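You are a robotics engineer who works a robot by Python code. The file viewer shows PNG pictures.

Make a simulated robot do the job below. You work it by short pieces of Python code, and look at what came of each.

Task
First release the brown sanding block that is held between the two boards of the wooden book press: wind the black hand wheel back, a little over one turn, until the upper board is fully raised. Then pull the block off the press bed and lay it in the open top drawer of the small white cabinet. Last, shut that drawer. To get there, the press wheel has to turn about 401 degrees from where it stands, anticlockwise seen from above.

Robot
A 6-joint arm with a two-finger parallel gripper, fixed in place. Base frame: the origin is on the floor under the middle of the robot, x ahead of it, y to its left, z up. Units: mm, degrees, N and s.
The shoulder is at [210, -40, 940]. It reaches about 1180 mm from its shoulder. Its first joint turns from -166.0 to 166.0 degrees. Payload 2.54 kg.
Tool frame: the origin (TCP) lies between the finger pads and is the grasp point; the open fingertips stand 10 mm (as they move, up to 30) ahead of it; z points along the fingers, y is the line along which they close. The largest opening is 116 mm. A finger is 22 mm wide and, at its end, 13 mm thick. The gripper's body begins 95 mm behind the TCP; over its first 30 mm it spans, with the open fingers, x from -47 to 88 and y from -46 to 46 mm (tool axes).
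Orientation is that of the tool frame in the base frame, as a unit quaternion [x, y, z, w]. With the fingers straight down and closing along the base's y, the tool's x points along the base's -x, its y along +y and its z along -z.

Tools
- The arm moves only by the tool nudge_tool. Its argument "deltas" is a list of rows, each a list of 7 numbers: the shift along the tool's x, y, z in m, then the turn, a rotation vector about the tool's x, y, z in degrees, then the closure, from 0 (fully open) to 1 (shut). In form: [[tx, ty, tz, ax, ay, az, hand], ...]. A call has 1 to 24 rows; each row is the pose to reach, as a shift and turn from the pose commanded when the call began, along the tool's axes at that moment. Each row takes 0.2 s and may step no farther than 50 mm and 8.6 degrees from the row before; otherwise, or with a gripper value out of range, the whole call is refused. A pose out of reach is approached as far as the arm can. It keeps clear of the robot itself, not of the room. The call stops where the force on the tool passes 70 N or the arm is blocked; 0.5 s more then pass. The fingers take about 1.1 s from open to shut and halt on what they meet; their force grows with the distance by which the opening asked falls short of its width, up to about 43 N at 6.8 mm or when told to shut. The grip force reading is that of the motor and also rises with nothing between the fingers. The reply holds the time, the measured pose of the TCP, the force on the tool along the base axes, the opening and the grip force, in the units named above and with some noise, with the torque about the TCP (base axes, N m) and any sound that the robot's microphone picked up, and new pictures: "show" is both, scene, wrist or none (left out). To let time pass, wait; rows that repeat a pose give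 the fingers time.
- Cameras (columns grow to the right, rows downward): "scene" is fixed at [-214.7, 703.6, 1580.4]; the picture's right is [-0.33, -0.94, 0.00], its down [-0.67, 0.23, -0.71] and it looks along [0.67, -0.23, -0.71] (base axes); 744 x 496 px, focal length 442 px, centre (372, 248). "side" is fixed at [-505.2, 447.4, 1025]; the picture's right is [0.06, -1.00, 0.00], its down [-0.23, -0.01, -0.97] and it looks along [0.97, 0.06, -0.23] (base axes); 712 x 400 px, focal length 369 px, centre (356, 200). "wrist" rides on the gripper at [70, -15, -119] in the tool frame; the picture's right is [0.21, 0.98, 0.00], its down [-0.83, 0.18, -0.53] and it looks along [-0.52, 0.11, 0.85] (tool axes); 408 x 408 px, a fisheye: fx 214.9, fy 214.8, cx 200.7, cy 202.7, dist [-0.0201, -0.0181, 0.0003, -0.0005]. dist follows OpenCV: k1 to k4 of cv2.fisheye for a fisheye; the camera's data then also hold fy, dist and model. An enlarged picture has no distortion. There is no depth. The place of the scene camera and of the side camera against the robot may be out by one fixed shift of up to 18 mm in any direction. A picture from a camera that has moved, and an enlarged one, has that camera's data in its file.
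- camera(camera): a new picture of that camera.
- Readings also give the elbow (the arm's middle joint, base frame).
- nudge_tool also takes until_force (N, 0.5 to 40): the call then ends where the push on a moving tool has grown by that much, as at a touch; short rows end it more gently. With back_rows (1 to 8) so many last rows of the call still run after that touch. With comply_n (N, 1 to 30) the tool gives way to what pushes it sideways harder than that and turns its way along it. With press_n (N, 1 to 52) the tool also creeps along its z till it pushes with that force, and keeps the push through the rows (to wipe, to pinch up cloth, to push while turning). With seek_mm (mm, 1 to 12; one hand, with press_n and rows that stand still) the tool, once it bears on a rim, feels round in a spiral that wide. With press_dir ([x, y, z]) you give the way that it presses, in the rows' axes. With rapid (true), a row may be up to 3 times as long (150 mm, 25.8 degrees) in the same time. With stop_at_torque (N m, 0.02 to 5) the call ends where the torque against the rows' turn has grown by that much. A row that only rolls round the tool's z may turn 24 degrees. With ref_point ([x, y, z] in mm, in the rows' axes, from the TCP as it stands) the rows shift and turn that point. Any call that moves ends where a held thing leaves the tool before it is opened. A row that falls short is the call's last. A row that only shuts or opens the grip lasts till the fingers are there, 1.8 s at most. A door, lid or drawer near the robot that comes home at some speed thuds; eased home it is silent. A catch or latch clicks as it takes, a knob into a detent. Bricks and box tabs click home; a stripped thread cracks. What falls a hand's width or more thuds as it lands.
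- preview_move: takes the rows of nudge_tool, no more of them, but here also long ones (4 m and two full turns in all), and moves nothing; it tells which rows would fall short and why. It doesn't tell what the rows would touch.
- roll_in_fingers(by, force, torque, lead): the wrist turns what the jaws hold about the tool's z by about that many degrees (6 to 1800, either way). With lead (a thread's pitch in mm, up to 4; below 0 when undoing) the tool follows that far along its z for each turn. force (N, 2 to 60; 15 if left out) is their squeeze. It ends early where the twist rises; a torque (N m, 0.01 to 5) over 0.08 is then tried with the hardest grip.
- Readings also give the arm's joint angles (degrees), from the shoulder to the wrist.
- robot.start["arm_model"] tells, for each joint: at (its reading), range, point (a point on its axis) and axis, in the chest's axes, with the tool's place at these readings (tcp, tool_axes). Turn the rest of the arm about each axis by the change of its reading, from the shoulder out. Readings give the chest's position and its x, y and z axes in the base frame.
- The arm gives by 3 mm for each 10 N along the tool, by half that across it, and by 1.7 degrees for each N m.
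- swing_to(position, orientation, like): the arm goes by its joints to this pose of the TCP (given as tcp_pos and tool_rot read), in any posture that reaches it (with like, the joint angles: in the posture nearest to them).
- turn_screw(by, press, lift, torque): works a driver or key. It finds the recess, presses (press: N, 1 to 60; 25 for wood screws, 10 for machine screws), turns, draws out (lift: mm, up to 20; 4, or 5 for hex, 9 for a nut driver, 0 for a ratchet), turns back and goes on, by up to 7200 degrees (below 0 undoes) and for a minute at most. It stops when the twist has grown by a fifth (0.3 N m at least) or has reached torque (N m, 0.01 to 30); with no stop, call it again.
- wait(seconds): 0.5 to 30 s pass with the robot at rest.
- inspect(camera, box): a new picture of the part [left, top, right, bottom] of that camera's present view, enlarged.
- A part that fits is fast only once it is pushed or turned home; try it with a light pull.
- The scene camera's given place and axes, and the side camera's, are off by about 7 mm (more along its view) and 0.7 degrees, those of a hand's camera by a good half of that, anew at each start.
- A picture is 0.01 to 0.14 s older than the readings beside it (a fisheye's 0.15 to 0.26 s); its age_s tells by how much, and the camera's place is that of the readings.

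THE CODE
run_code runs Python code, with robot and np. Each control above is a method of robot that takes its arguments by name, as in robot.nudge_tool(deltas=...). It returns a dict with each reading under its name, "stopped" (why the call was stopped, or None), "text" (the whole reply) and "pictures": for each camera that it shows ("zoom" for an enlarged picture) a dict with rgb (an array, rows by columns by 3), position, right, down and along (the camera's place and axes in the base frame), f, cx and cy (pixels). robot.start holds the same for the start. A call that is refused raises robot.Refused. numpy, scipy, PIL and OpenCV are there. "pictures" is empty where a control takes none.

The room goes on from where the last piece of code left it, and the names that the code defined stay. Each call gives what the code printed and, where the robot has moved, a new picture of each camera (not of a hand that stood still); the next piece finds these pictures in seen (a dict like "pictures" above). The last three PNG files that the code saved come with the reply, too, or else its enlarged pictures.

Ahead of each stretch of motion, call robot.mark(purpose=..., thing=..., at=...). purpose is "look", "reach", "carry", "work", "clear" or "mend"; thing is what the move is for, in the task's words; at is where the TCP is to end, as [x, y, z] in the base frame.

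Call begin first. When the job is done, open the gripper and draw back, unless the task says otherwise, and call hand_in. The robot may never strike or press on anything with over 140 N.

Request:
begin()

```text
The code runs in /workdir/runs/start0.
clock: 0.0
tcp_pos: [437.3, 184.8, 1199.4]
tool_rot: [0.0, 1.0, 0.0, 0.0]
ft_force: [-0.3, -0.7, -0.5]
ft_torque: [-0.03, -0.03, 0.02]
opening: 116.2
grip_force: 0.0
joint angles: [-44.7, -21.7, 0.0, 76.6, 0.0, 90.0, 44.7]
elbow: [95.0, -154.9, 1354.1]
chest position: [210.8, 0.4, 939.8]
chest axes: [[1.0, 0.0004, -0.0005], [-0.0004, 1.0, 0.0], [0.0005, 0.0, 1.0]]
at 0 s; pictures: scene, wrist, side
```

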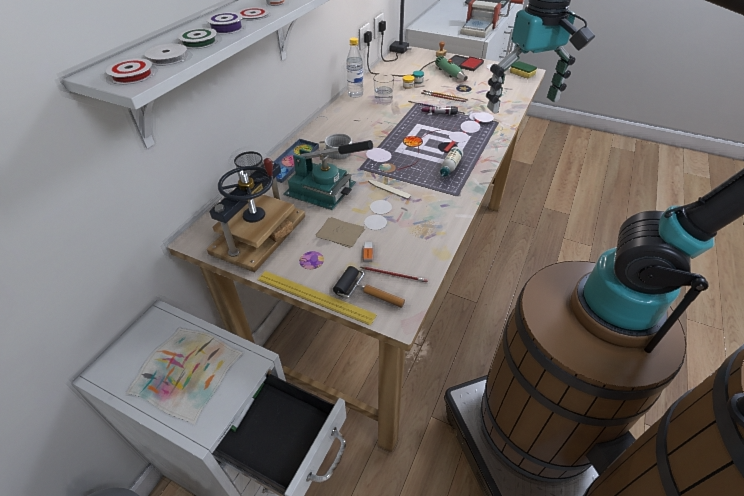

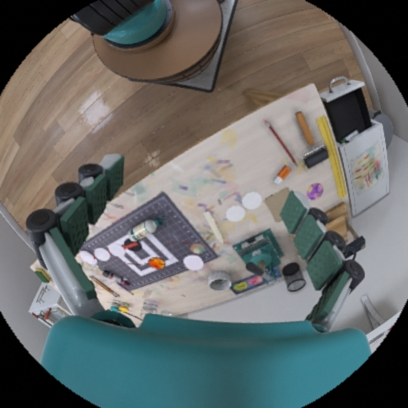

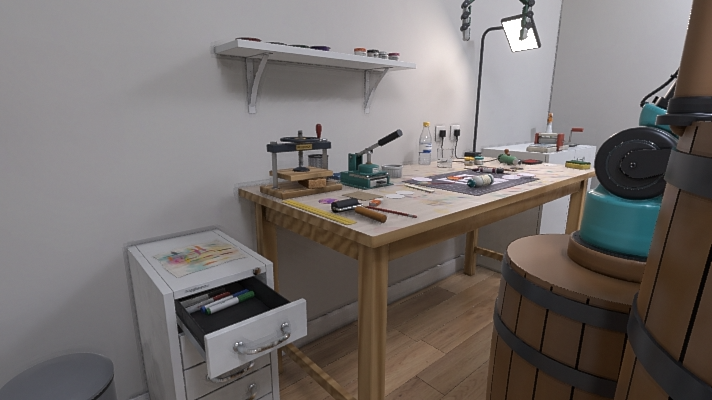

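```python
import json
print({k:(v if k!='pictures' else None) for k,v in robot.start.items()})
for c,p in robot.start['pictures'].items():
    print(c,{k:v for k,v in p.items() if k!='rgb'})
from PIL import Image
Z={}
def zoom(name,cam,box):
    r=robot.inspect(camera=cam,box=box)
    p=r['pictures']['zoom']; Z[name]=p
    Image.fromarray(p['rgb']).save(name+'.png')
    print(name,p['rgb'].shape,{k:v for k,v in p.items() if k!='rgb'})
    return p
zoom('s1','scene',[190,140,330,280])
zoom('d1','side',[245,110,355,210])
zoom('s2','scene',[190,350,370,496])
```

```text
{'stopped': None, 'text': 'clock: 0.0\ntcp_pos: [437.3, 184.8, 1199.4]\ntool_rot: [0.0, 1.0, 0.0, 0.0]\nft_force: [-0.3, -0.7, -0.5]\nft_torque: [-0.03, -0.03, 0.02]\nopening: 116.2\ngrip_force: 0.0\njoint angles: [-44.7, -21.7, 0.0, 76.6, 0.0, 90.0, 44.7]\nelbow: [95.0, -154.9, 1354.1]\nchest position: [210.8, 0.4, 939.8]\nchest axes: [[1.0, 0.0004, -0.0005], [-0.0004, 1.0, 0.0], [0.0005, 0.0, 1.0]]', 'clock': 0.0, 'tcp_pos': [437.3, 184.8, 1199.4], 'tool_rot': [0.0, 1.0, 0.0, 0.0], 'ft_force': [-0.3, -0.7, -0.5], 'ft_torque': [-0.03, -0.03, 0.02], 'opening': 116.2, 'grip_force': 0.0, 'joint angles': [-44.7, -21.7, 0.0, 76.6, 0.0, 90.0, 44.7], 'elbow': [95.0, -154.9, 1354.1], 'chest position': [210.8, 0.4, 939.8], 'chest axes': [[1.0, 0.0004, -0.0005], [-0.0004, 1.0, 0.0], [0.0005, 0.0, 1.0]], 'pictures': None, 'arm_model': {'at': [-44.73, -21.7, 0.0, 76.61, 0.02, 89.96, 44.68], 'range': [[-164.0, 164.0], [-52.0, 84.0], [0.0, 0.0], [28.0, 167.0], [-164.0, 164.0], [-115.0, 115.0], [-172.0, 172.0]], 'point': [[-0.4, -40.0, -159.2], [-0.5, -40.0, 0.8], [-35.6, -74.7, 124.9], [-117.6, -155.8, 414.4], [155.2, 114.4, 505.9], [226.2, 184.8, 506.0], [226.3, 184.9, 441.0]], 'axis': [[0.0005, 0.0, -1.0], [0.0, 0.0,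 0.0], [0.0, 0.0, 0.0], [0.0, 0.0, 0.0], [0.7105, 0.7037, 0.0003], [-0.7037, 0.7105, 0.0], [0.0007, 0.0008, -1.0]], 'slides': [False, False, False, False, False, False, False], 'tcp': [226.4, 185.0, 261.0], 'tool_axes': [[-1.0, -0.0007, -0.0007], [-0.0007, 1.0, 0.0008], [0.0007, 0.0008, -1.0]]}}
scene {'position': array([-214.7,  703.6, 1580.4]), 'right': array([-0.329 , -0.9443,  0.    ]), 'down': array([-0.6686,  0.2329, -0.7062]), 'along': array([ 0.6669, -0.2323, -0.708 ]), 'f': 442.2, 'cx': 372.0, 'cy': 248.0, 'age_s': 0.115}
wrist {'position': array([ 367.7,  169.8, 1317.7]), 'right': array([-0.2158,  0.9765,  0.0019]), 'down': array([0.8261, 0.1816, 0.5335]), 'along': array([ 0.5206,  0.1167, -0.8458]), 'f': 214.9, 'cx': 200.7, 'cy': 202.7, 'fy': 214.8, 'dist': array([-0.0201, -0.0181,  0.0003, -0.0005]), 'model': 'fisheye', 'age_s': 0.241}
side {'position': array([-505.2,  447.4, 1025. ]), 'right': array([ 0.0632, -0.998 ,  0.    ]), 'down': array([-0.2302, -0.0146, -0.973 ]), 'along': array([ 0.9711,  0.0615, -0.2306]), 'f': 369.1, 'cx': 356.0, 'cy': 200.0, 'age_s': 0.122}
s1 (496, 744, 3) {'position': array([-214.7,  703.6, 1580.4]), 'right': array([-0.329 , -0.9443,  0.    ]), 'down': array([-0.6686,  0.2329, -0.7062]), 'along': array([ 0.6669, -0.2323, -0.708 ]), 'f': 1566.5, 'cx': 768.8, 'cy': 382.6, 'age_s': 0.115}
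d1 (400, 712, 3) {'position': array([-505.2,  447.4, 1025. ]), 'right': array([ 0.0632, -0.998 ,  0.    ]), 'down': array([-0.2302, -0.0146, -0.973 ]), 'along': array([ 0.9711,  0.0615, -0.2306]), 'f': 1476.4, 'cx': 580.0, 'cy': 360.0, 'age_s': 0.122}
s2 (496, 744, 3) {'position': array([-214.7,  703.6, 1580.4]), 'right': array([-0.329 , -0.9443,  0.    ]), 'down': array([-0.6686,  0.2329, -0.7062]), 'along': array([ 0.6669, -0.2323, -0.708 ]), 'f': 1502.1, 'cx': 684.5, 'cy': -346.5, 'age_s': 0.115}
at 0 s; pictures: s1.png, d1.png, s2.png
```

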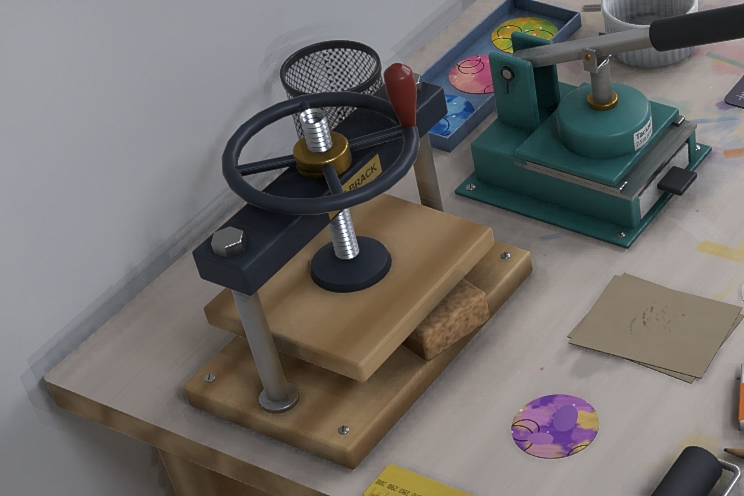

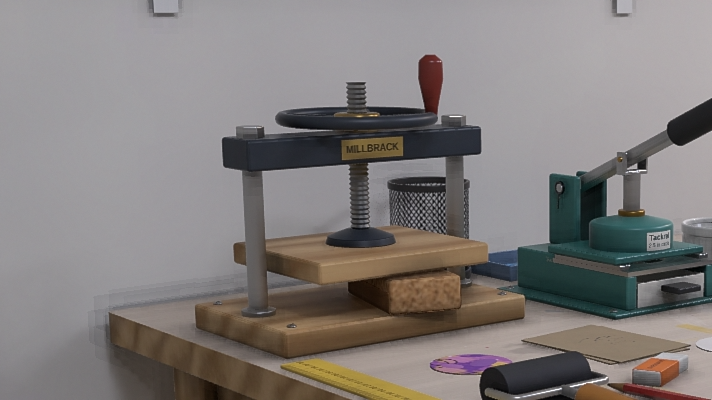

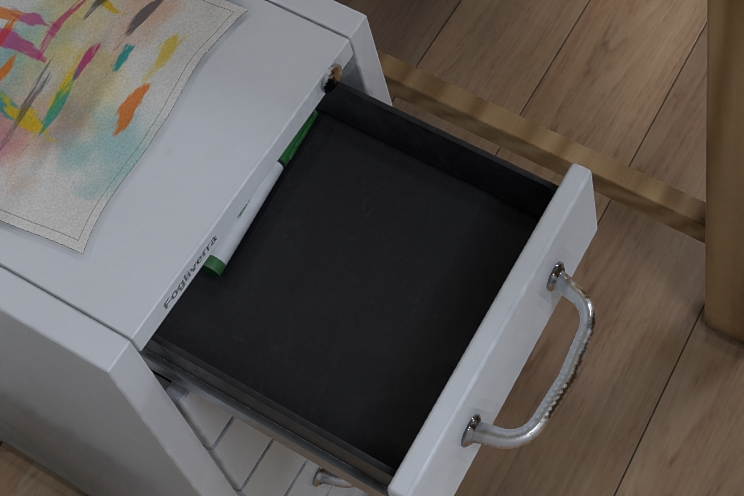

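```python
zoom('s3','scene',[205,145,305,212])
zoom('d3','side',[258,118,348,168])
zoom('d2','side',[150,255,330,400])
```

```text
s3 (496, 744, 3) {'position': array([-214.7,  703.6, 1580.4]), 'right': array([-0.329 , -0.9443,  0.    ]), 'down': array([-0.6686,  0.2329, -0.7062]), 'along': array([ 0.6669, -0.2323, -0.708 ]), 'f': 3273.3, 'cx': 1238.1, 'cy': 762.5, 'age_s': 0.115}
d3 (400, 712, 3) {'position': array([-505.2,  447.4, 1025. ]), 'right': array([ 0.0632, -0.998 ,  0.    ]), 'down': array([-0.2302, -0.0146, -0.973 ]), 'along': array([ 0.9711,  0.0615, -0.2306]), 'f': 2920.0, 'cx': 775.3, 'cy': 650.9, 'age_s': 0.122}
d2 (400, 712, 3) {'position': array([-505.2,  447.4, 1025. ]), 'right': array([ 0.0632, -0.998 ,  0.    ]), 'down': array([-0.2302, -0.0146, -0.973 ]), 'along': array([ 0.9711,  0.0615, -0.2306]), 'f': 1018.2, 'cx': 676.0, 'cy': -151.7, 'age_s': 0.122}
at 0 s; pictures: s3.png, d3.png, d2.png
```

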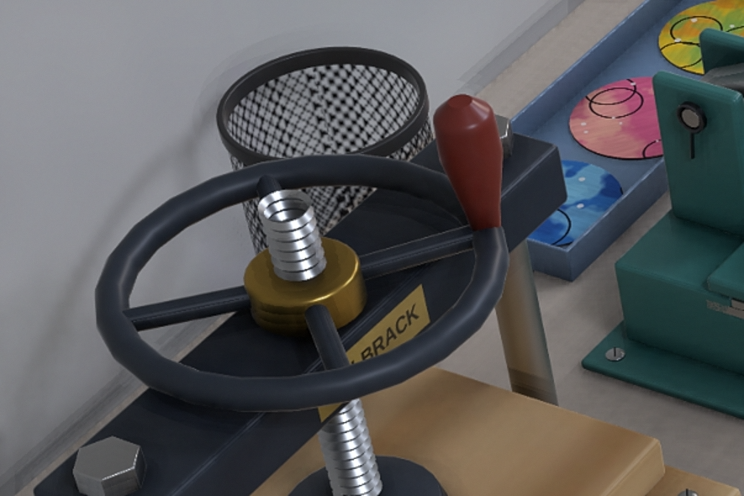

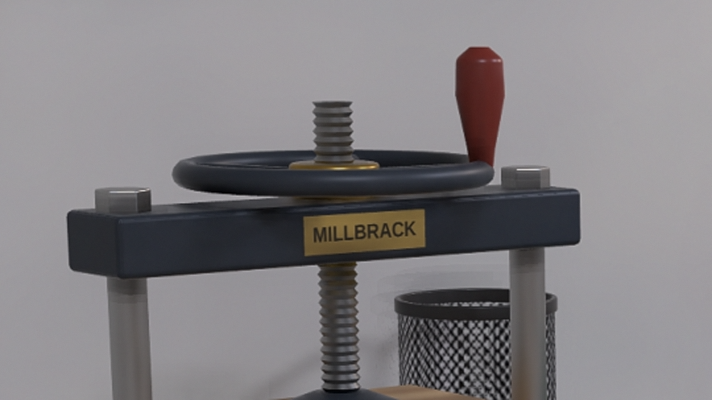

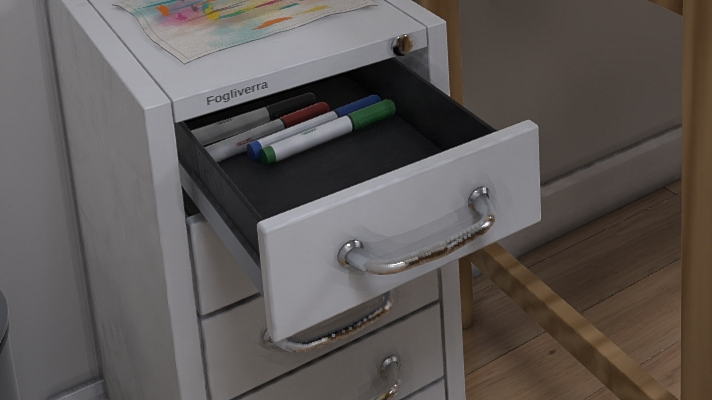

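```python
zoom('s4','scene',[200,190,324,273])
zoom('d4','side',[250,155,360,210])
zoom('w1','wrist',[290,160,400,300])
```

```text
s4 (496, 744, 3) {'position': array([-214.7,  703.6, 1580.4]), 'right': array([-0.329 , -0.9443,  0.    ]), 'down': array([-0.6686,  0.2329, -0.7062]), 'along': array([ 0.6669, -0.2323, -0.708 ]), 'f': 2642.3, 'cx': 1029.3, 'cy': 346.6, 'age_s': 0.115}
d4 (400, 712, 3) {'position': array([-505.2,  447.4, 1025. ]), 'right': array([ 0.0632, -0.998 ,  0.    ]), 'down': array([-0.2302, -0.0146, -0.973 ]), 'along': array([ 0.9711,  0.0615, -0.2306]), 'f': 2389.1, 'cx': 686.1, 'cy': 313.3, 'age_s': 0.122}
w1 (408, 408, 3) {'position': array([ 367.7,  169.8, 1317.7]), 'right': array([-0.2158,  0.9765,  0.0019]), 'down': array([0.8261, 0.1816, 0.5335]), 'along': array([ 0.5206,  0.1167, -0.8458]), 'f': 324.2, 'cx': -144.8, 'cy': 120.0, 'age_s': 0.241}
at 0 s; pictures: s4.png, d4.png, w1.png
```

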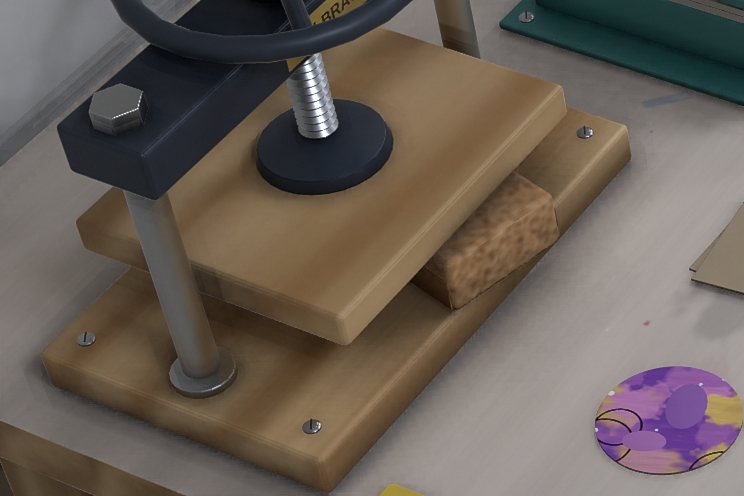

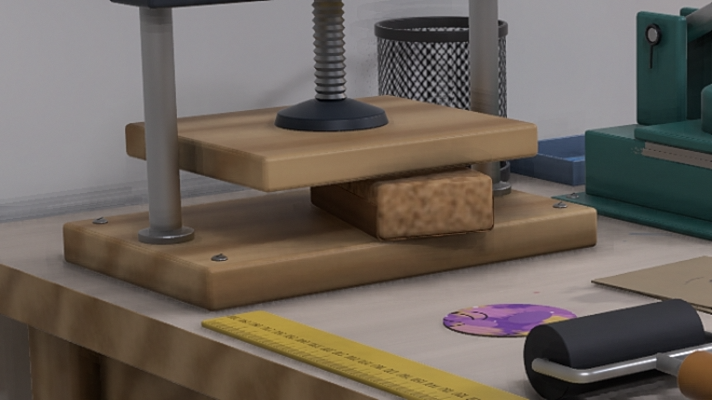

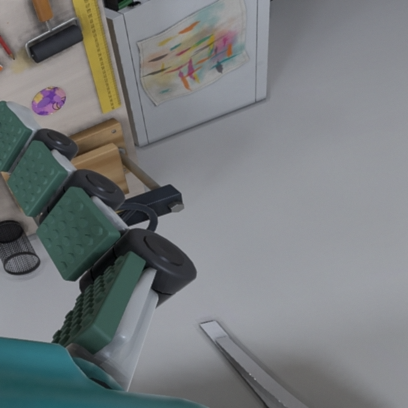

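```python
def ray(p,u,v):
    if isinstance(p,str): p=Z[p]
    if p.get('model')=='fisheye':
        import cv2
        K=np.array([[p['f'],0,p['cx']],[0,p['fy'],p['cy']],[0,0,1.]])
        x,y=cv2.fisheye.undistortPoints(np.array([[[u,v]]],float),K,np.array(p['dist'],float).reshape(4,1))[0,0]
    else:
        x=(u-p['cx'])/p['f']; y=(v-p['cy'])/p['f']
    d=np.array(p['along'])+x*np.array(p['right'])+y*np.array(p['down'])
    return np.array(p['position'],float),d/np.linalg.norm(d)
def tri(*obs):
    A=np.zeros((3,3));b=np.zeros(3);R=[]
    for o in obs:
        c,d=ray(*o);M=np.eye(3)-np.outer(d,d);A+=M;b+=M@c;R.append((c,M))
    X=np.linalg.solve(A,b)
    return X,[round(float(np.linalg.norm(M@(X-c))),1) for c,M in R]
def onz(p,u,v,z):
    c,d=ray(p,u,v); return c+d*(z-c[2])/d[2]
def proj(p,X):
    if isinstance(p,str): p=Z[p]
    q=np.array(X,float)-p['position']; x=q@p['right'];y=q@p['down'];z=q@p['along']
    if p.get('model')=='fisheye':
        r=np.hypot(x,y);th=np.arctan2(r,z);k=p['dist'];td=th*(1+k[0]*th**2+k[1]*th**4+k[2]*th**6+k[3]*th**8)
        return np.array([p['cx']+p['f']*td*x/r,p['cy']+p['fy']*td*y/r])
    return np.array([p['cx']+p['f']*x/z,p['cy']+p['f']*y/z])
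np.set_printoptions(precision=1,suppress=True)
P={
'knobtop':[('s3',460,102),('d3',479,48)],
'spindletop':[('s3',286,205),('d3',333,102)],
'boltL':[('s3',108,459),('d3',122,190)],
'bedFL_top':[('s4',328,463),('d4',211,273)],
'bedFL_bot':[('s4',331,492),('d4',212,311)],
'bedFR_top':[('s4',628,128),('d4',596,209)],
'bedBL_top':[('s4',41,353),('d4',64,225)],
'screwFL':[('s4',312,426),('d4',220,257)],
'screwBL':[('s4',86,339),('d4',101,220)],
'screwFR':[('s4',585,132),('d4',560,204)],
'upFL_top':[('s4',343,316),('d4',266,159)],
'upFL_bot':[('s4',347,346),('d4',267,192)],
'upFR_top':[('s4',564,87),('d4',537,125)],
'upBL_top':[('s4',76,220),('d4',126,125)],
'blkFL_top':[('s4',445,271),('d4',377,183)],
'blkFL_bot':[('s4',454,308),('d4',379,239)],
'blkFR_top':[('s4',553,199),('d4',492,176)],
'blkFR_bot':[('s4',558,238),('d4',493,229)],
'drw_topL':[('s2',398,492),('d2',265,228)],
'drw_topR':[('s2',590,170),('d2',537,125)],
'hdlL':[('s2',471,431),('d2',350,254)],
'hdlR':[('s2',556,276),('d2',479,199)],
'lock':[('s2',333,75),('d2',403,45)],
'cabFL':[('s2',136,346),('d2',173,103)],
'greenEnd':[('s2',212,267),('d2',267,157)],
}
T={}
for k,o in P.items():
    X,e=tri(*o);T[k]=X;print(k,X,e)
```

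```text
knobtop [705.3 646.  989.4] [0.3, 0.3]
spindletop [699.3 706.  967.7] [0.4, 0.4]
boltL [629.2 775.6 937. ] [0.3, 0.3]
bedFL_top [562.  735.1 787.8] [0.9, 0.9]
bedFL_bot [564.2 736.6 769. ] [0.3, 0.3]
bedFR_top [726.3 572.4 788.5] [0.6, 0.6]
bedBL_top [665.2 838.9 788.4] [0.3, 0.3]
screwFL [582.7 737.  790.6] [0.2, 0.2]
screwBL [664.5 819.6 791.3] [0.5, 0.5]
screwFR [727.6 591.8 790.6] [0.4, 0.4]
upFL_top [593.4 715.  836.1] [0.5, 0.5]
upFL_bot [593.1 715.8 820.1] [0.2, 0.2]
upFR_top [706.5 600.5 835.9] [0.6, 0.6]
upBL_top [687.6 810.7 836.5] [0.2, 0.2]
blkFL_top [625.5 669.8 819. ] [0.5, 0.5]
blkFL_bot [632.5 670.  790.2] [0.5, 0.5]
blkFR_top [656.5 617.7 817.7] [0.2, 0.2]
blkFR_bot [662.  618.2 789.9] [0.1, 0.1]
drw_topL [100.7 771.7 606.4] [0.8, 0.8]
drw_topR [252.7 609.6 608.5] [1.0, 1.0]
hdlL [132.2 725.2 566.5] [0.5, 0.5]
hdlR [208.3 648.8 566.6] [1.0, 1.0]
lock [373.8 761.7 620.9] [1.0, 1.0]
cabFL [225.1 904.5 632.3] [1.0, 1.0]
greenEnd [305.  870.8 538.9] [0.2, 0.2]
at 0 s; pictures: none, as the robot has not moved
```

```python
zoom('g1','scene',[460,0,630,125])
zoom('g2','side',[430,0,570,70])
zoom('g3','wrist',[0,120,200,340])
print(proj('g1',[437.3,184.8,1199.4]),proj('g2',[437.3,184.8,1199.4]))
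for s in (-58,58):
    print(proj('g1',[437.3,184.8+s,1189.4]),proj('g2',[437.3,184.8+s,1189.4]))
```

```text
g1 (496, 744, 3) {'position': array([-214.7,  703.6, 1580.4]), 'right': array([-0.3, -0.9,  0. ]), 'down': array([-0.7,  0.2, -0.7]), 'along': array([ 0.7, -0.2, -0.7]), 'f': 1754.5, 'cx': -314.5, 'cy': 984.1, 'age_s': 0.115}
g2 (400, 712, 3) {'position': array([-505.2,  447.4, 1025. ]), 'right': array([ 0.1, -1. ,  0. ]), 'down': array([-0.2, -0. , -1. ]), 'along': array([ 1. ,  0.1, -0.2]), 'f': 1877.1, 'cx': -376.3, 'cy': 1017.1, 'age_s': 0.122}
g3 (408, 408, 3) {'position': array([ 367.7,  169.8, 1317.7]), 'right': array([-0.2,  1. ,  0. ]), 'down': array([0.8, 0.2, 0.5]), 'along': array([ 0.5,  0.1, -0.8]), 'f': 144.6, 'cx': 309.9, 'cy': 97.7, 'age_s': 0.241}
[271.1 372.3] [326.6 180.5]
[370.5 373.8] [454.4 202.4]
[158.3 411.6] [196.2 205.4]
at 0 s; pictures: g1.png, g2.png, g3.png
```

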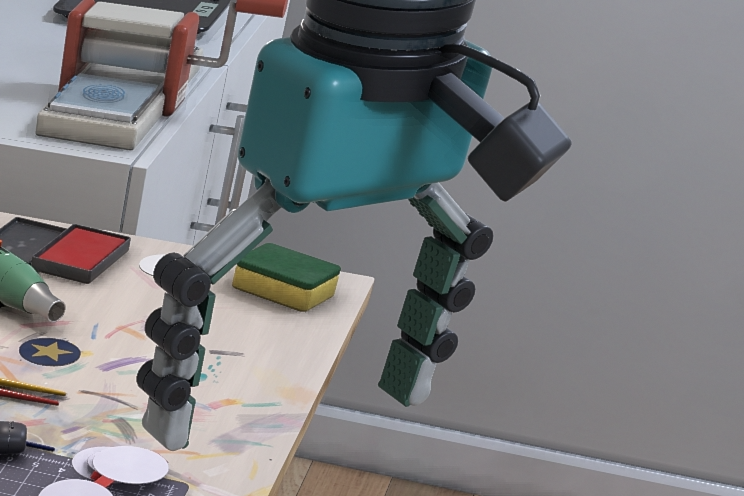

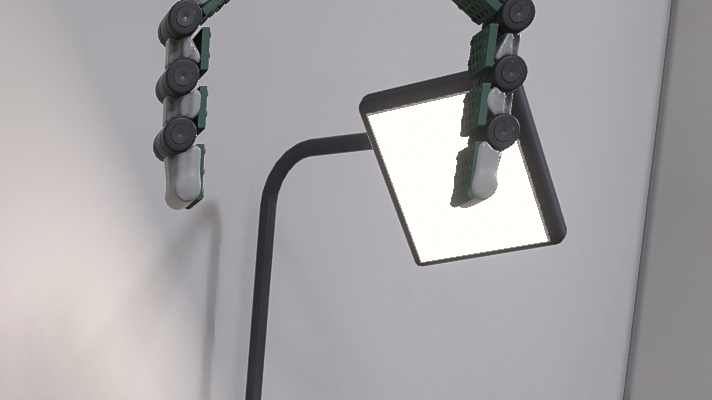

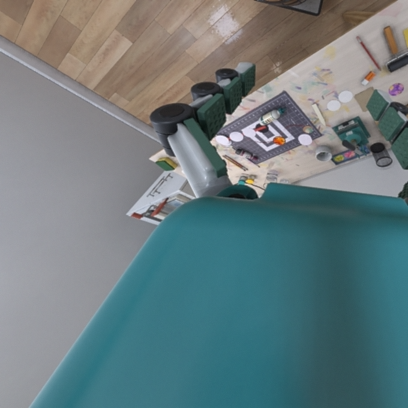

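```python
zoom('g4','scene',[470,50,594,125])
zoom('g5','side',[445,0,545,50])
zoom('g6','wrist',[60,130,150,220])
```

```text
g4 (496, 744, 3) {'position': array([-214.7,  703.6, 1580.4]), 'right': array([-0.3, -0.9,  0. ]), 'down': array([-0.7,  0.2, -0.7]), 'along': array([ 0.7, -0.2, -0.7]), 'f': 2653.0, 'cx': -588.0, 'cy': 1211.0, 'age_s': 0.115}
g5 (400, 712, 3) {'position': array([-505.2,  447.4, 1025. ]), 'right': array([ 0.1, -1. ,  0. ]), 'down': array([-0.2, -0. , -1. ]), 'along': array([ 1. ,  0.1, -0.2]), 'f': 2628.0, 'cx': -633.7, 'cy': 1424.0, 'age_s': 0.122}
g6 (408, 408, 3) {'position': array([ 367.7,  169.8, 1317.7]), 'right': array([-0.2,  1. ,  0. ]), 'down': array([0.8, 0.2, 0.5]), 'along': array([ 0.5,  0.1, -0.8]), 'f': 696.3, 'cx': 575.6, 'cy': 319.1, 'age_s': 0.241}
at 0 s; pictures: g4.png, g5.png, g6.png
```

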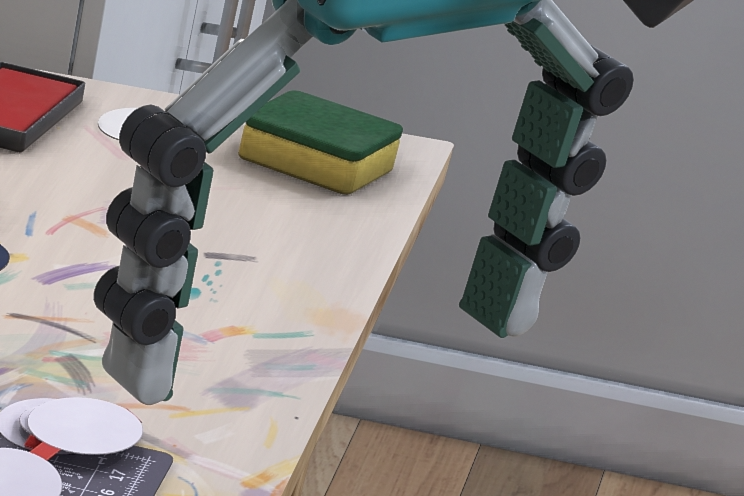

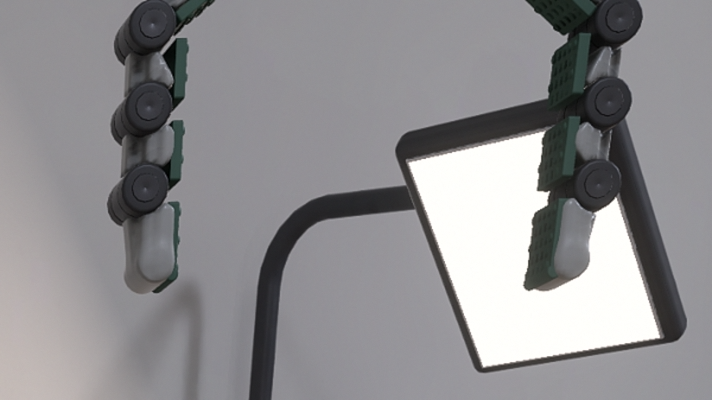

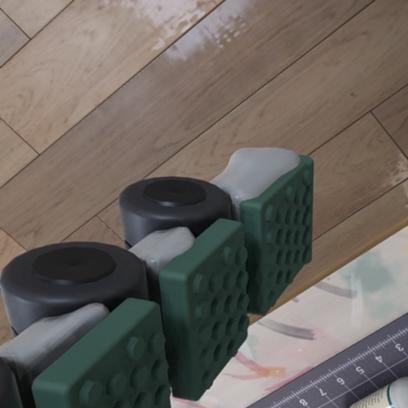

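```python
zoom('h1','scene',[40,0,340,160])
zoom('h2','side',[200,25,430,125])
zoom('w2','wrist',[255,70,385,230])
```

```text
h1 (496, 744, 3) {'position': array([-214.7,  703.6, 1580.4]), 'right': array([-0.3, -0.9,  0. ]), 'down': array([-0.7,  0.2, -0.7]), 'along': array([ 0.7, -0.2, -0.7]), 'f': 1096.6, 'cx': 823.4, 'cy': 615.0, 'age_s': 0.115}
h2 (400, 712, 3) {'position': array([-505.2,  447.4, 1025. ]), 'right': array([ 0.1, -1. ,  0. ]), 'down': array([-0.2, -0. , -1. ]), 'along': array([ 1. ,  0.1, -0.2]), 'f': 1142.6, 'cx': 482.9, 'cy': 587.0, 'age_s': 0.122}
w2 (408, 408, 3) {'position': array([ 367.7,  169.8, 1317.7]), 'right': array([-0.2,  1. ,  0. ]), 'down': array([0.8, 0.2, 0.5]), 'along': array([ 0.5,  0.1, -0.8]), 'f': 290.6, 'cx': -75.7, 'cy': 351.5, 'age_s': 0.241}
at 0 s; pictures: h1.png, h2.png, w2.png
```

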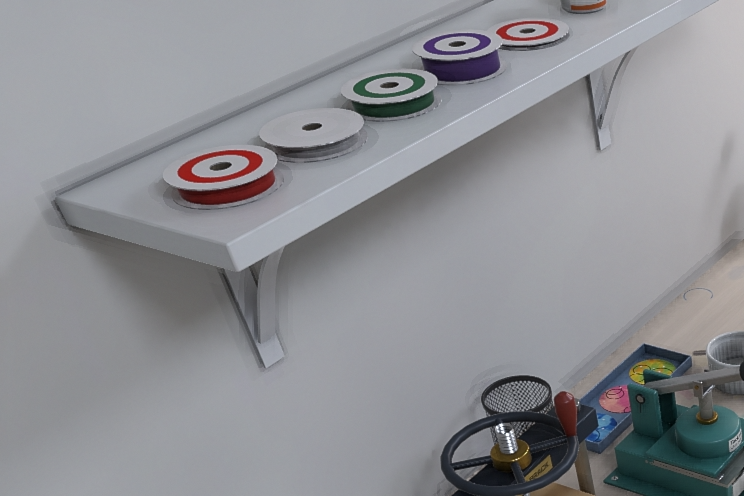

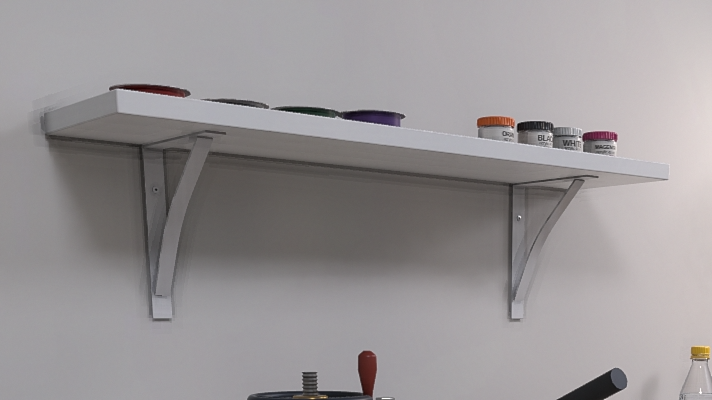

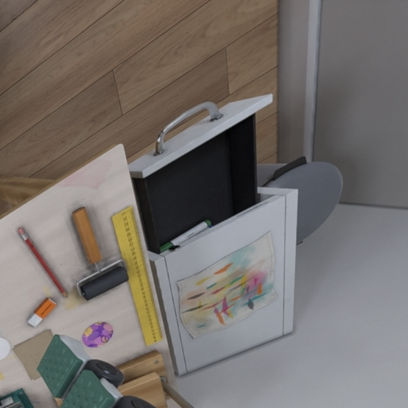

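```python
P2={
'shelfFL_top':[('h1',228,243),('h2',116,90)],
'shelfFL_bot':[('h1',236,271),('h2',117,112)],
'shelfBL_top':[('h1',55,197),('h2',44,114)],
'brk1_bot':[('h1',275,362),('h2',162,319)],
'brk2_bot':[('h1',605,148),('h2',517,319)],
'kL1':[('g4',186,162),('g5',153,24)],
'kL2':[('g4',170,244),('g5',152,104)],
'kL3':[('g4',156,321),('g5',148,187)],
'kR1':[('g4',614,91),('g5',622,18)],
'kR2':[('g4',587,173),('g5',610,101)],
'kR3':[('g4',561,249),('g5',599,183)],
'padR_tip_near':[('g4',501,337),('g5',550,279)],
'padR_tip_far':[('g4',459,305),('g5',524,288)],
'padR_top_near':[('g4',526,266),('g5',558,199)],
'padR_top_far':[('g4',482,238),('g5',533,213)],
}
for k,o in P2.items():
    X,e=tri(*o);T[k]=X;print(k,X,e)
for k,uv in {'drw_topL':(272,100),'drw_topR':(129,173),'hdlL':(216,117),'hdlR':(160,152),'greenEnd':(208,223),'bedFL_top':(160,352),'upFL_top':(157,374)}.items():
    print(k,proj('w2',T[k]),uv)
for x in (-11,11):
  for z in (10,-15):
    print(x,z,proj('g6',[437.3-x,184.8-58.1,1199.4-z]))
```

```text
shelfFL_top [ 595.8  855.1 1226.6] [0.8, 0.8]
shelfFL_bot [ 594.3  855.9 1207.3] [1.7, 1.7]
shelfBL_top [ 715.9  977.2 1226.5] [1.4, 1.4]
brk1_bot [ 796.   893.9 1021.8] [0.6, 0.6]
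brk2_bot [1183.6  505.8 1020.8] [0.7, 0.7]
kL1 [ 406.3  258.6 1261.3] [1.0, 1.0]
kL2 [ 405.8  258.  1237.9] [0.4, 0.4]
kL3 [ 406.2  257.2 1214.1] [0.7, 0.7]
kR1 [ 407.4  115.4 1261.2] [1.4, 1.4]
kR2 [ 406.2  116.9 1237.5] [1.4, 1.4]
kR3 [ 406.2  117.7 1214. ] [1.5, 1.5]
padR_tip_near [ 407.6  129.1 1186.5] [1.8, 1.8]
padR_tip_far [ 428.7  129.9 1187.5] [1.6, 1.6]
padR_top_near [ 406.7  129.1 1209.9] [2.0, 2.0]
padR_top_far [ 427.7  129.6 1209.8] [1.6, 1.6]
drw_topL [275.5  83.9] (272, 100)
drw_topR [146.9 158.1] (129, 173)
hdlL [222.1 102.7] (216, 117)
hdlR [163.6 138.7] (160, 152)
greenEnd [210.3 211.9] (208, 223)
bedFL_top [164.7 342.3] (160, 352)
upFL_top [162.7 365.6] (157, 374)
-11 10 [289.7 272.7]
-11 -15 [241.3 339.5]
11 10 [289.9 174.3]
11 -15 [236.7 229.5]
at 0 s; pictures: none, as the robot has not moved
```

```python
from scipy.spatial.transform import Rotation as Rot, Slerp
def Rtool(az,t):
    # fingers point to azimuth az, t degrees below the horizontal; camera (+x) on top
    a,t=np.radians([az,t]); h=np.array([np.cos(a),np.sin(a),0]); up=np.array([0,0,1.])
    z=h*np.cos(t)-up*np.sin(t); x=h*np.sin(t)+up*np.cos(t); y=np.cross(z,x)
    return np.column_stack([x,y,z])
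CMD={'p':np.array(robot.start['tcp_pos']),'R':Rot.from_quat(robot.start['tool_rot']).as_matrix(),'c':0.0}
def rows_for(poses):
    rows=[]
    for p,R,c in poses:
        d=CMD['R'].T@(np.array(p)-CMD['p'])/1000
        rv=Rot.from_matrix(CMD['R'].T@R).as_rotvec(degrees=True)
        rows.append([*map(float,d),*map(float,rv),float(c)])
    return rows
def prev(poses):
    r=robot.preview_move(deltas=rows_for(poses)); print(r['text']); return r
K0=T['knobtop']+[15,-2,2-12]; C0=np.array([699+15,706-2,K0[2]])
p0=CMD['p']
for az,t in ((30,60),):
    Rk=Rtool(az,t)
    poses=[]
    pe=K0-Rk[:,2]*130
    for s in np.linspace(0,1,9)[1:]:
        poses.append((p0+(pe-p0)*s,Rtool(180+(180+az)*s,90) @ Rot.from_rotvec([0,np.radians(90-t)*s,0]).as_matrix(),0.5))
    print(np.abs(poses[-1][1]-Rk).max())
    for a in np.linspace(-84,317,12):
        poses.append((C0+60*np.array([np.cos(np.radians(a)),np.sin(np.radians(a)),0])-Rk[:,2]*18,Rk,0.8))
    r=prev(poses)
print({k:v for k,v in r.items() if k not in('text','pictures')})
```

```text
2.220446049250313e-16
would fall short: row 7, 8, 9, 10, 11, 12, 13, 14, 15, 16, 17, 18, 19, 20 (row 7: joint 6 at its end (1 is at the shoulder); short by 11.0 mm and 60.0 degrees; another posture of the arm reaches the last pose)
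{'stopped': None, 'would fall short': 'row 7, 8, 9, 10, 11, 12, 13, 14, 15, 16, 17, 18, 19, 20 (row 7: joint 6 at its end (1 is at the shoulder); short by 11.0 mm and 60.0 degrees; another posture of the arm reaches the last pose)'}
at 0 s; pictures: scene, wrist, side
```

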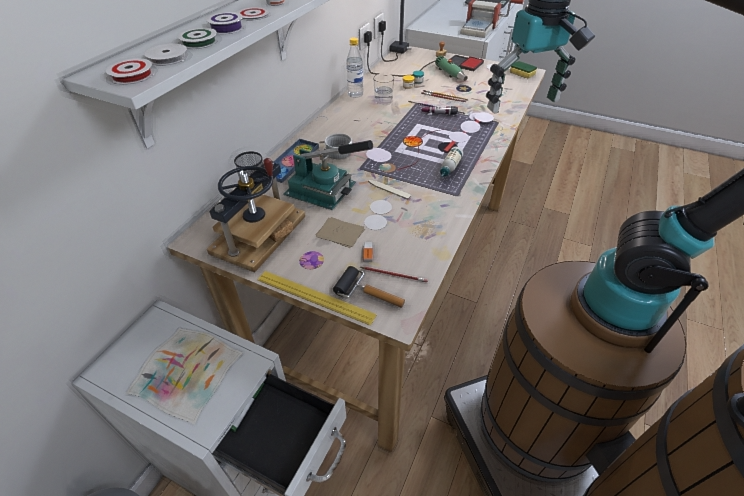

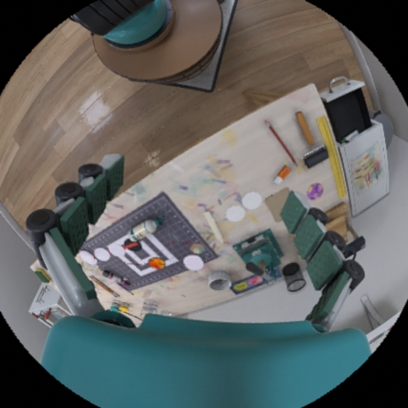

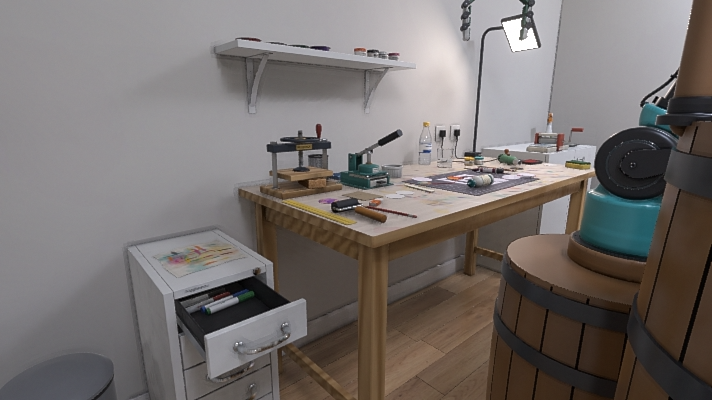

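```python
def rows_for(poses):
    rows=[];last=np.zeros(3)
    for p,R,c in poses:
        d=CMD['R'].T@(np.array(p)-CMD['p'])/1000
        rv=Rot.from_matrix(CMD['R'].T@R).as_rotvec(degrees=True)
        n=np.linalg.norm(rv)
        if n>1e-6:
            alt=rv*(n-360)/n
            if np.linalg.norm(alt-last)<np.linalg.norm(rv-last): rv=alt
        last=rv
        rows.append([*map(float,d),*map(float,rv),float(c)])
    return rows
SH=np.array([210.3,-39.6,940.6])
def ik(p,R):
    w=np.array(p)-R[:,2]*246
    d=w-SH; az=np.arctan2(d[1],d[0]); r=np.hypot(d[0],d[1]); D=np.hypot(r,d[2])
    L1,L2=445.2,492.4
    if D>L1+L2: return 'far',D
    a1=np.arctan2(d[2],r)+np.arccos((L1**2+D**2-L2**2)/(2*L1*D))
    e=np.array([L1*np.cos(a1),L1*np.sin(a1)])
    a2=np.arctan2(d[2]-e[1],r-e[0])-np.radians(10.7)
    inner=np.degrees(np.arccos((L1**2+L2**2-D**2)/(2*L1*L2)))
    h=np.array([np.cos(az),np.sin(az),0]);up=np.array([0,0,1.])
    f=h*np.cos(a2)+up*np.sin(a2); l=np.cross(up,h); n=np.cross(f,l)
    z=R[:,2]
    j6=np.arccos(z@f); j5=np.arctan2(z@l,-z@n)
    y6=l*np.cos(j5)+n*np.sin(j5); x6=np.cross(y6,z)
    j7=np.arctan2(R[:,0]@y6,R[:,0]@x6)
    return np.array([-np.degrees(az),90-np.degrees(a1),inner,np.degrees(j5),np.degrees(j6),np.degrees(j7)]),round(D)
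print(ik(p0,CMD['R']))
for p,R,c in poses: print(p,ik(p,R))
r=prev(poses)
```

```text
(array([-44.7, -21.7,  79. ,   0. ,  90. ,  44.7]), 597)
[ 465.6  238.1 1186. ] (array([-46.6, -12.6,  84. ,   1.3,  89.4,  20.3]), 628)
[ 494.   291.5 1172.5] (array([-49.6,  -3. ,  90.6,  -0.4,  90.4,  -2.9]), 667)
[ 522.3  344.8 1159.1] (array([-53.3,   5.9,  97.9,  -4.8,  91.5, -25.1]), 708)
[ 550.6  398.1 1145.7] (array([-57. ,  13.3, 104.5, -11.1,  90.6, -47.1]), 742)
[ 579.   451.5 1132.2] (array([-60.1,  18.7, 109. , -17.8,  86.1, -68.9]), 764)
[ 607.3  504.8 1118.8] (array([-61.9,  21.9, 111. , -23. ,  77.2, -90.7]), 773)
[ 635.7  558.1 1105.4] (array([ -61.8,   23.6,  111. ,  -24.6,   64.3, -113.6]), 773)
[ 664.   611.5 1091.9] (array([ -59.5,   25.7,  111.4,  -18.8,   49.9, -141.5]), 775)
[712.5 639.8 995. ] (array([ -57.4,   34.4,  112.7,  -20. ,   42.2, -140.8]), 781)
[746.7 655.2 995. ] (array([ -55.8,   38.9,  119.6,  -18.3,   44.1, -143.9]), 811)
[765.1 688.  995. ] (array([ -56.1,   44.7,  128.9,  -17.3,   47.5, -145.1]), 846)
[760.4 725.2 995. ] (array([ -57.8,   49.7,  137.3,  -17.4,   51.2, -144.4]), 873)
[734.5 752.4 995. ] (array([ -60.2,   51.7,  140.6,  -18.3,   53.2, -142. ]), 883)
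[697.6 758.9 995. ] (array([ -62.7,   49.3,  136.7,  -19.9,   52.4, -138.5]), 872)
[664.  742.1 995. ] (array([ -64.3,   44.1,  128. ,  -21.6,   49.8, -135.1]), 843)
[646.9 708.7 995. ] (array([ -64.3,   38.4,  118.8,  -22.8,   46.6, -133.3]), 808)
[653.1 671.7 995. ] (array([ -62.6,   34.1,  112.3,  -22.9,   43.9, -134. ]), 779)
[680.  645.5 995. ] (array([ -59.8,   32.8,  110.2,  -21.7,   42.2, -137.2]), 770)
[717.2 640.5 995. ] (array([ -57.1,   34.8,  113.4,  -19.8,   42.3, -141.2]), 784)
[750.1 658.6 995. ] (array([ -55.8,   39.6,  120.7,  -18.1,   44.4, -144.2]), 815)
every row is in reach
at 0 s; pictures: scene, wrist, side
```

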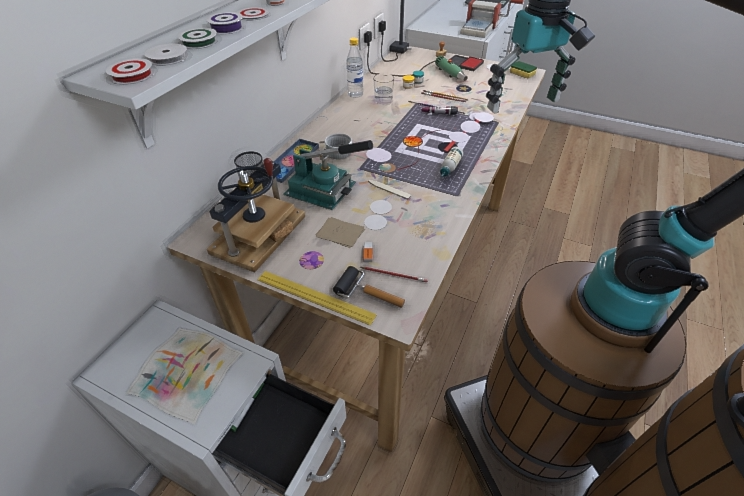

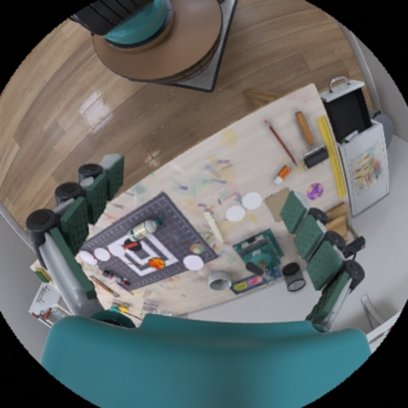

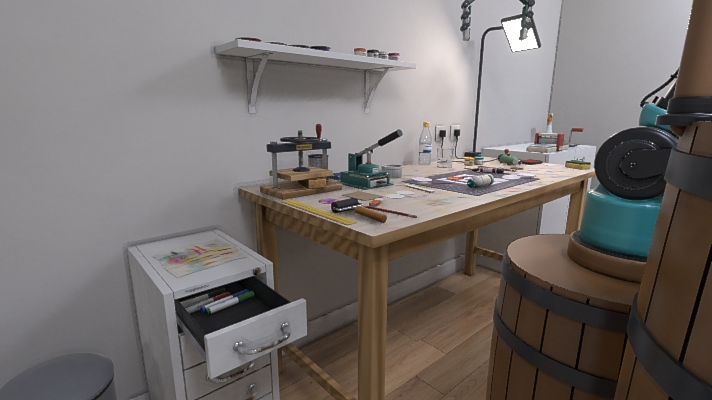

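```python
for name,p,az,t in (('blk',[660,643,820],30,45),('blk',[660,643,820],30,35),('out',[560,585,830],30,45),('drw',[230,730,560],45,58),('drw',[230,730,560],80,58)):
    print(name,az,t,ik(p,Rtool(az,t)))
LOG=[]
def go(poses,**kw):
    r=robot.nudge_tool(deltas=rows_for(poses),**kw)
    if r['stopped'] is None and 'until_force' not in kw:
        CMD['p'],CMD['R'],CMD['c']=np.array(poses[-1][0],float),poses[-1][1],poses[-1][2]
    else:
        CMD['p'],CMD['R'],CMD['c']=np.array(r['tcp_pos']),Rot.from_quat(r['tool_rot']).as_matrix(),poses[-1][2]
    LOG.append(r); print(r['text']); print('stopped:',r['stopped'])
    return r
Rk=Rtool(30,55)
pe=K0-Rk[:,2]*170
poses=[]
for i in range(1,25):
    s=i/24; e=s*s*(3-2*s)*0.5+0.5*s
    poses.append((p0+(pe-p0)*e,Rtool(180+196*s,90-33*s),0.55*s))
rw=np.array(rows_for(poses))
print(max(np.degrees((Rot.from_matrix(a[1]).inv()*Rot.from_matrix(b[1])).magnitude()) for a,b in zip(poses,poses[1:])))
robot.mark(purpose='reach',thing='black hand wheel',at=[float(x) for x in K0-Rk[:,2]*18])
r=go(poses,show='both')
```

```text
blk 30 45 (array([-63.3,  38. ,  90.8, -84.7,  23. , -70.8]), 669)
blk 30 35 (array([ -64.7,   38.4,   86.6, -111.7,   30.1,  -43.7]), 644)
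out 30 45 (array([-69.7,  27.9,  75.7, -90.8,  26.8, -58.7]), 577)
drw 45 58 (array([-96.1,  60.1,  97. , -79.7,  24.8, -54.9]), 703)
drw 80 58 (array([ -90.3,   57.1,   90. , -149.9,   10.8,  -20.9]), 664)
8.281416995638278
clock: 6.0
tcp_pos: [635.2, 595.1, 1118.8]
tool_rot: [0.949, 0.134, 0.283, -0.041]
ft_force: [-0.1, 0.4, 0.1]
ft_torque: [-0.02, 0.02, 0.0]
opening: 51.8
grip_force: 0.0
joint angles: [-63.6, 22.6, 0.0, 93.6, -25.7, 68.1, -127.4]
elbow: [286.7, 114.2, 1353.9]
joints allow a turn about the tool's z of: [300.0, -40.0]
chest position: [210.4, 0.7, 938.9]
chest axes: [[1.0, 0.0, -0.0007], [0.0, 1.0, -0.0013], [0.0007, 0.0013, 1.0]]
stopped: None
at 6 s; pictures: scene, wrist, side
```

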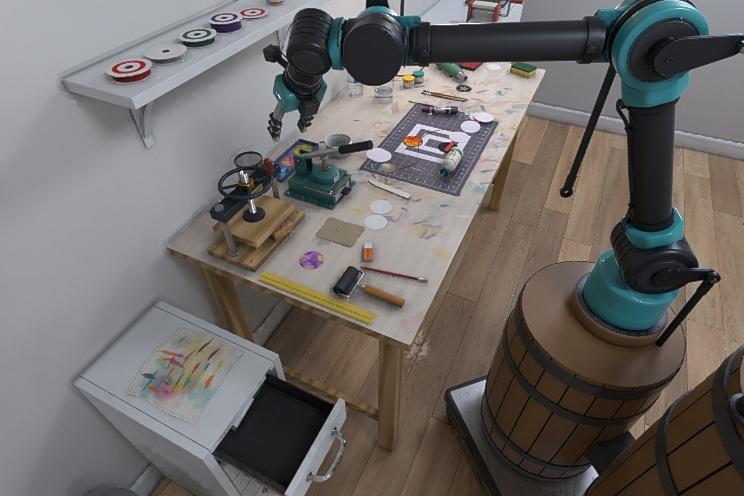

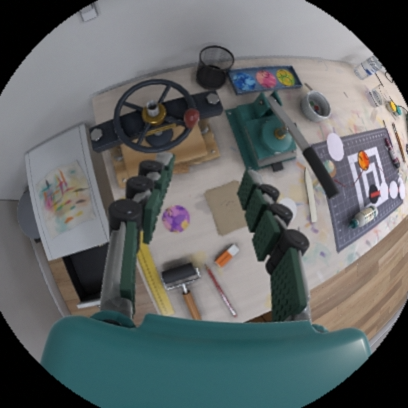

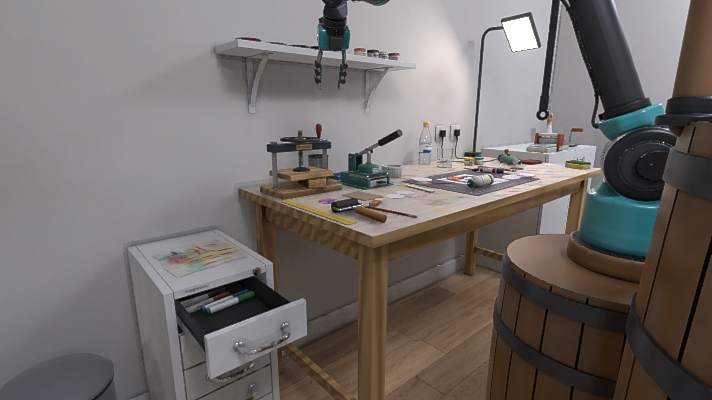

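```python
R1=LOG[-1]
zoom('w3','wrist',[85,60,235,210])
zoom('g7','scene',[240,60,350,145])
zoom('g8','side',[290,15,380,100])
```

```text
w3 (408, 408, 3) {'position': array([ 624.9,  608.6, 1258.1]), 'right': array([ 0.4, -0.9,  0.1]), 'down': array([-0.9, -0.4, -0. ]), 'along': array([ 0.1, -0.1, -1. ]), 'f': 419.0, 'cx': 322.2, 'cy': 392.0, 'age_s': 0.237}
g7 (496, 744, 3) {'position': array([-214.7,  703.6, 1580.4]), 'right': array([-0.3, -0.9,  0. ]), 'down': array([-0.7,  0.2, -0.7]), 'along': array([ 0.7, -0.2, -0.7]), 'f': 2580.2, 'cx': 821.3, 'cy': 1097.0, 'age_s': 0.078}
g8 (400, 712, 3) {'position': array([-505.2,  447.4, 1025. ]), 'right': array([ 0.1, -1. ,  0. ]), 'down': array([-0.2, -0. , -1. ]), 'along': array([ 1. ,  0.1, -0.2]), 'f': 1736.9, 'cx': 454.8, 'cy': 870.6, 'age_s': 0.084}
at 6 s; pictures: w3.png, g7.png, g8.png
```

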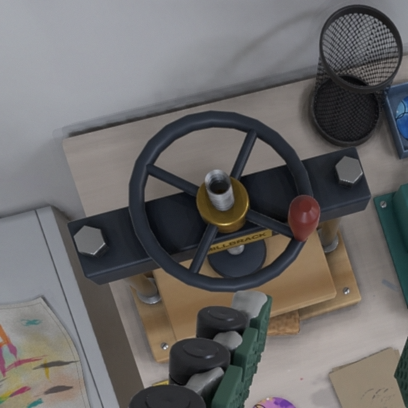

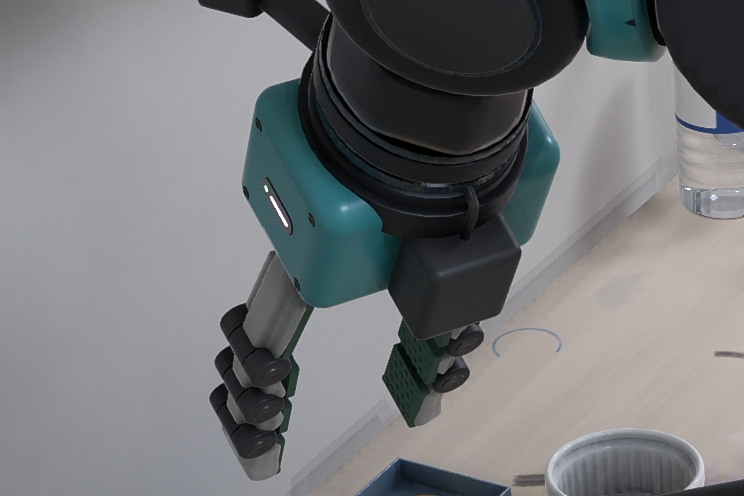

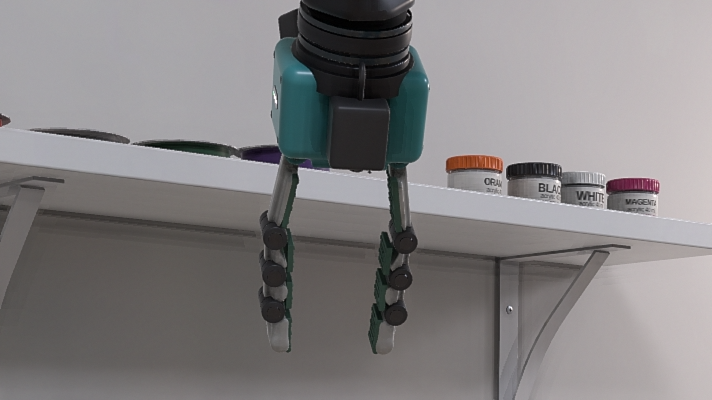

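```python
zoom('w4','wrist',[110,68,210,168])
zoom('w5','wrist',[20,110,150,320])
zoom('w6','wrist',[140,190,270,320])
```

```text
w4 (408, 408, 3) {'position': array([ 624.9,  608.6, 1258.1]), 'right': array([ 0.4, -0.9,  0.1]), 'down': array([-0.9, -0.4, -0. ]), 'along': array([ 0.1, -0.1, -1. ]), 'f': 636.7, 'cx': 359.8, 'cy': 511.8, 'age_s': 0.237}
w5 (408, 408, 3) {'position': array([ 624.9,  608.6, 1258.1]), 'right': array([ 0.4, -0.9,  0.1]), 'down': array([-0.9, -0.4, -0. ]), 'along': array([ 0.1, -0.1, -1. ]), 'f': 250.4, 'cx': 416.6, 'cy': 170.6, 'age_s': 0.237}
w6 (408, 408, 3) {'position': array([ 624.9,  608.6, 1258.1]), 'right': array([ 0.4, -0.9,  0.1]), 'down': array([-0.9, -0.4, -0. ]), 'along': array([ 0.1, -0.1, -1. ]), 'f': 576.0, 'cx': 189.1, 'cy': 36.3, 'age_s': 0.237}
at 6 s; pictures: w4.png, w5.png, w6.png
```

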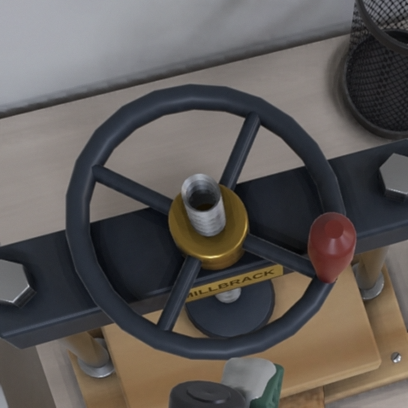

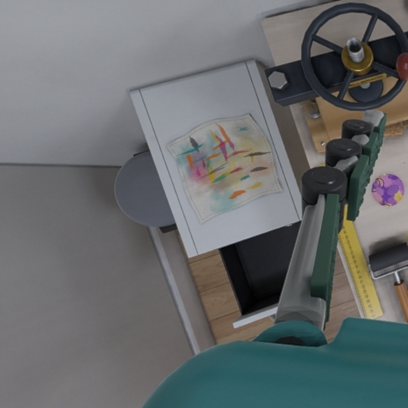

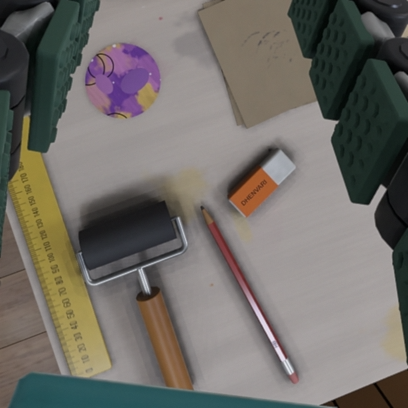

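```python
zoom('s5','scene',[250,215,440,350])
zoom('d5','side',[275,180,425,255])
zoom('s6','scene',[65,285,305,470])
```

```text
s5 (496, 744, 3) {'position': array([-214.7,  703.6, 1580.4]), 'right': array([-0.3, -0.9,  0. ]), 'down': array([-0.7,  0.2, -0.7]), 'along': array([ 0.7, -0.2, -0.7]), 'f': 1624.5, 'cx': 471.2, 'cy': 121.2, 'age_s': 0.078}
d5 (400, 712, 3) {'position': array([-505.2,  447.4, 1025. ]), 'right': array([ 0.1, -1. ,  0. ]), 'down': array([-0.2, -0. , -1. ]), 'along': array([ 1. ,  0.1, -0.2]), 'f': 1752.0, 'cx': 384.5, 'cy': 116.9, 'age_s': 0.084}
s6 (496, 744, 3) {'position': array([-214.7,  703.6, 1580.4]), 'right': array([-0.3, -0.9,  0. ]), 'down': array([-0.7,  0.2, -0.7]), 'along': array([ 0.7, -0.2, -0.7]), 'f': 1185.5, 'cx': 873.4, 'cy': -99.2, 'age_s': 0.078}
at 6 s; pictures: s5.png, d5.png, s6.png
```

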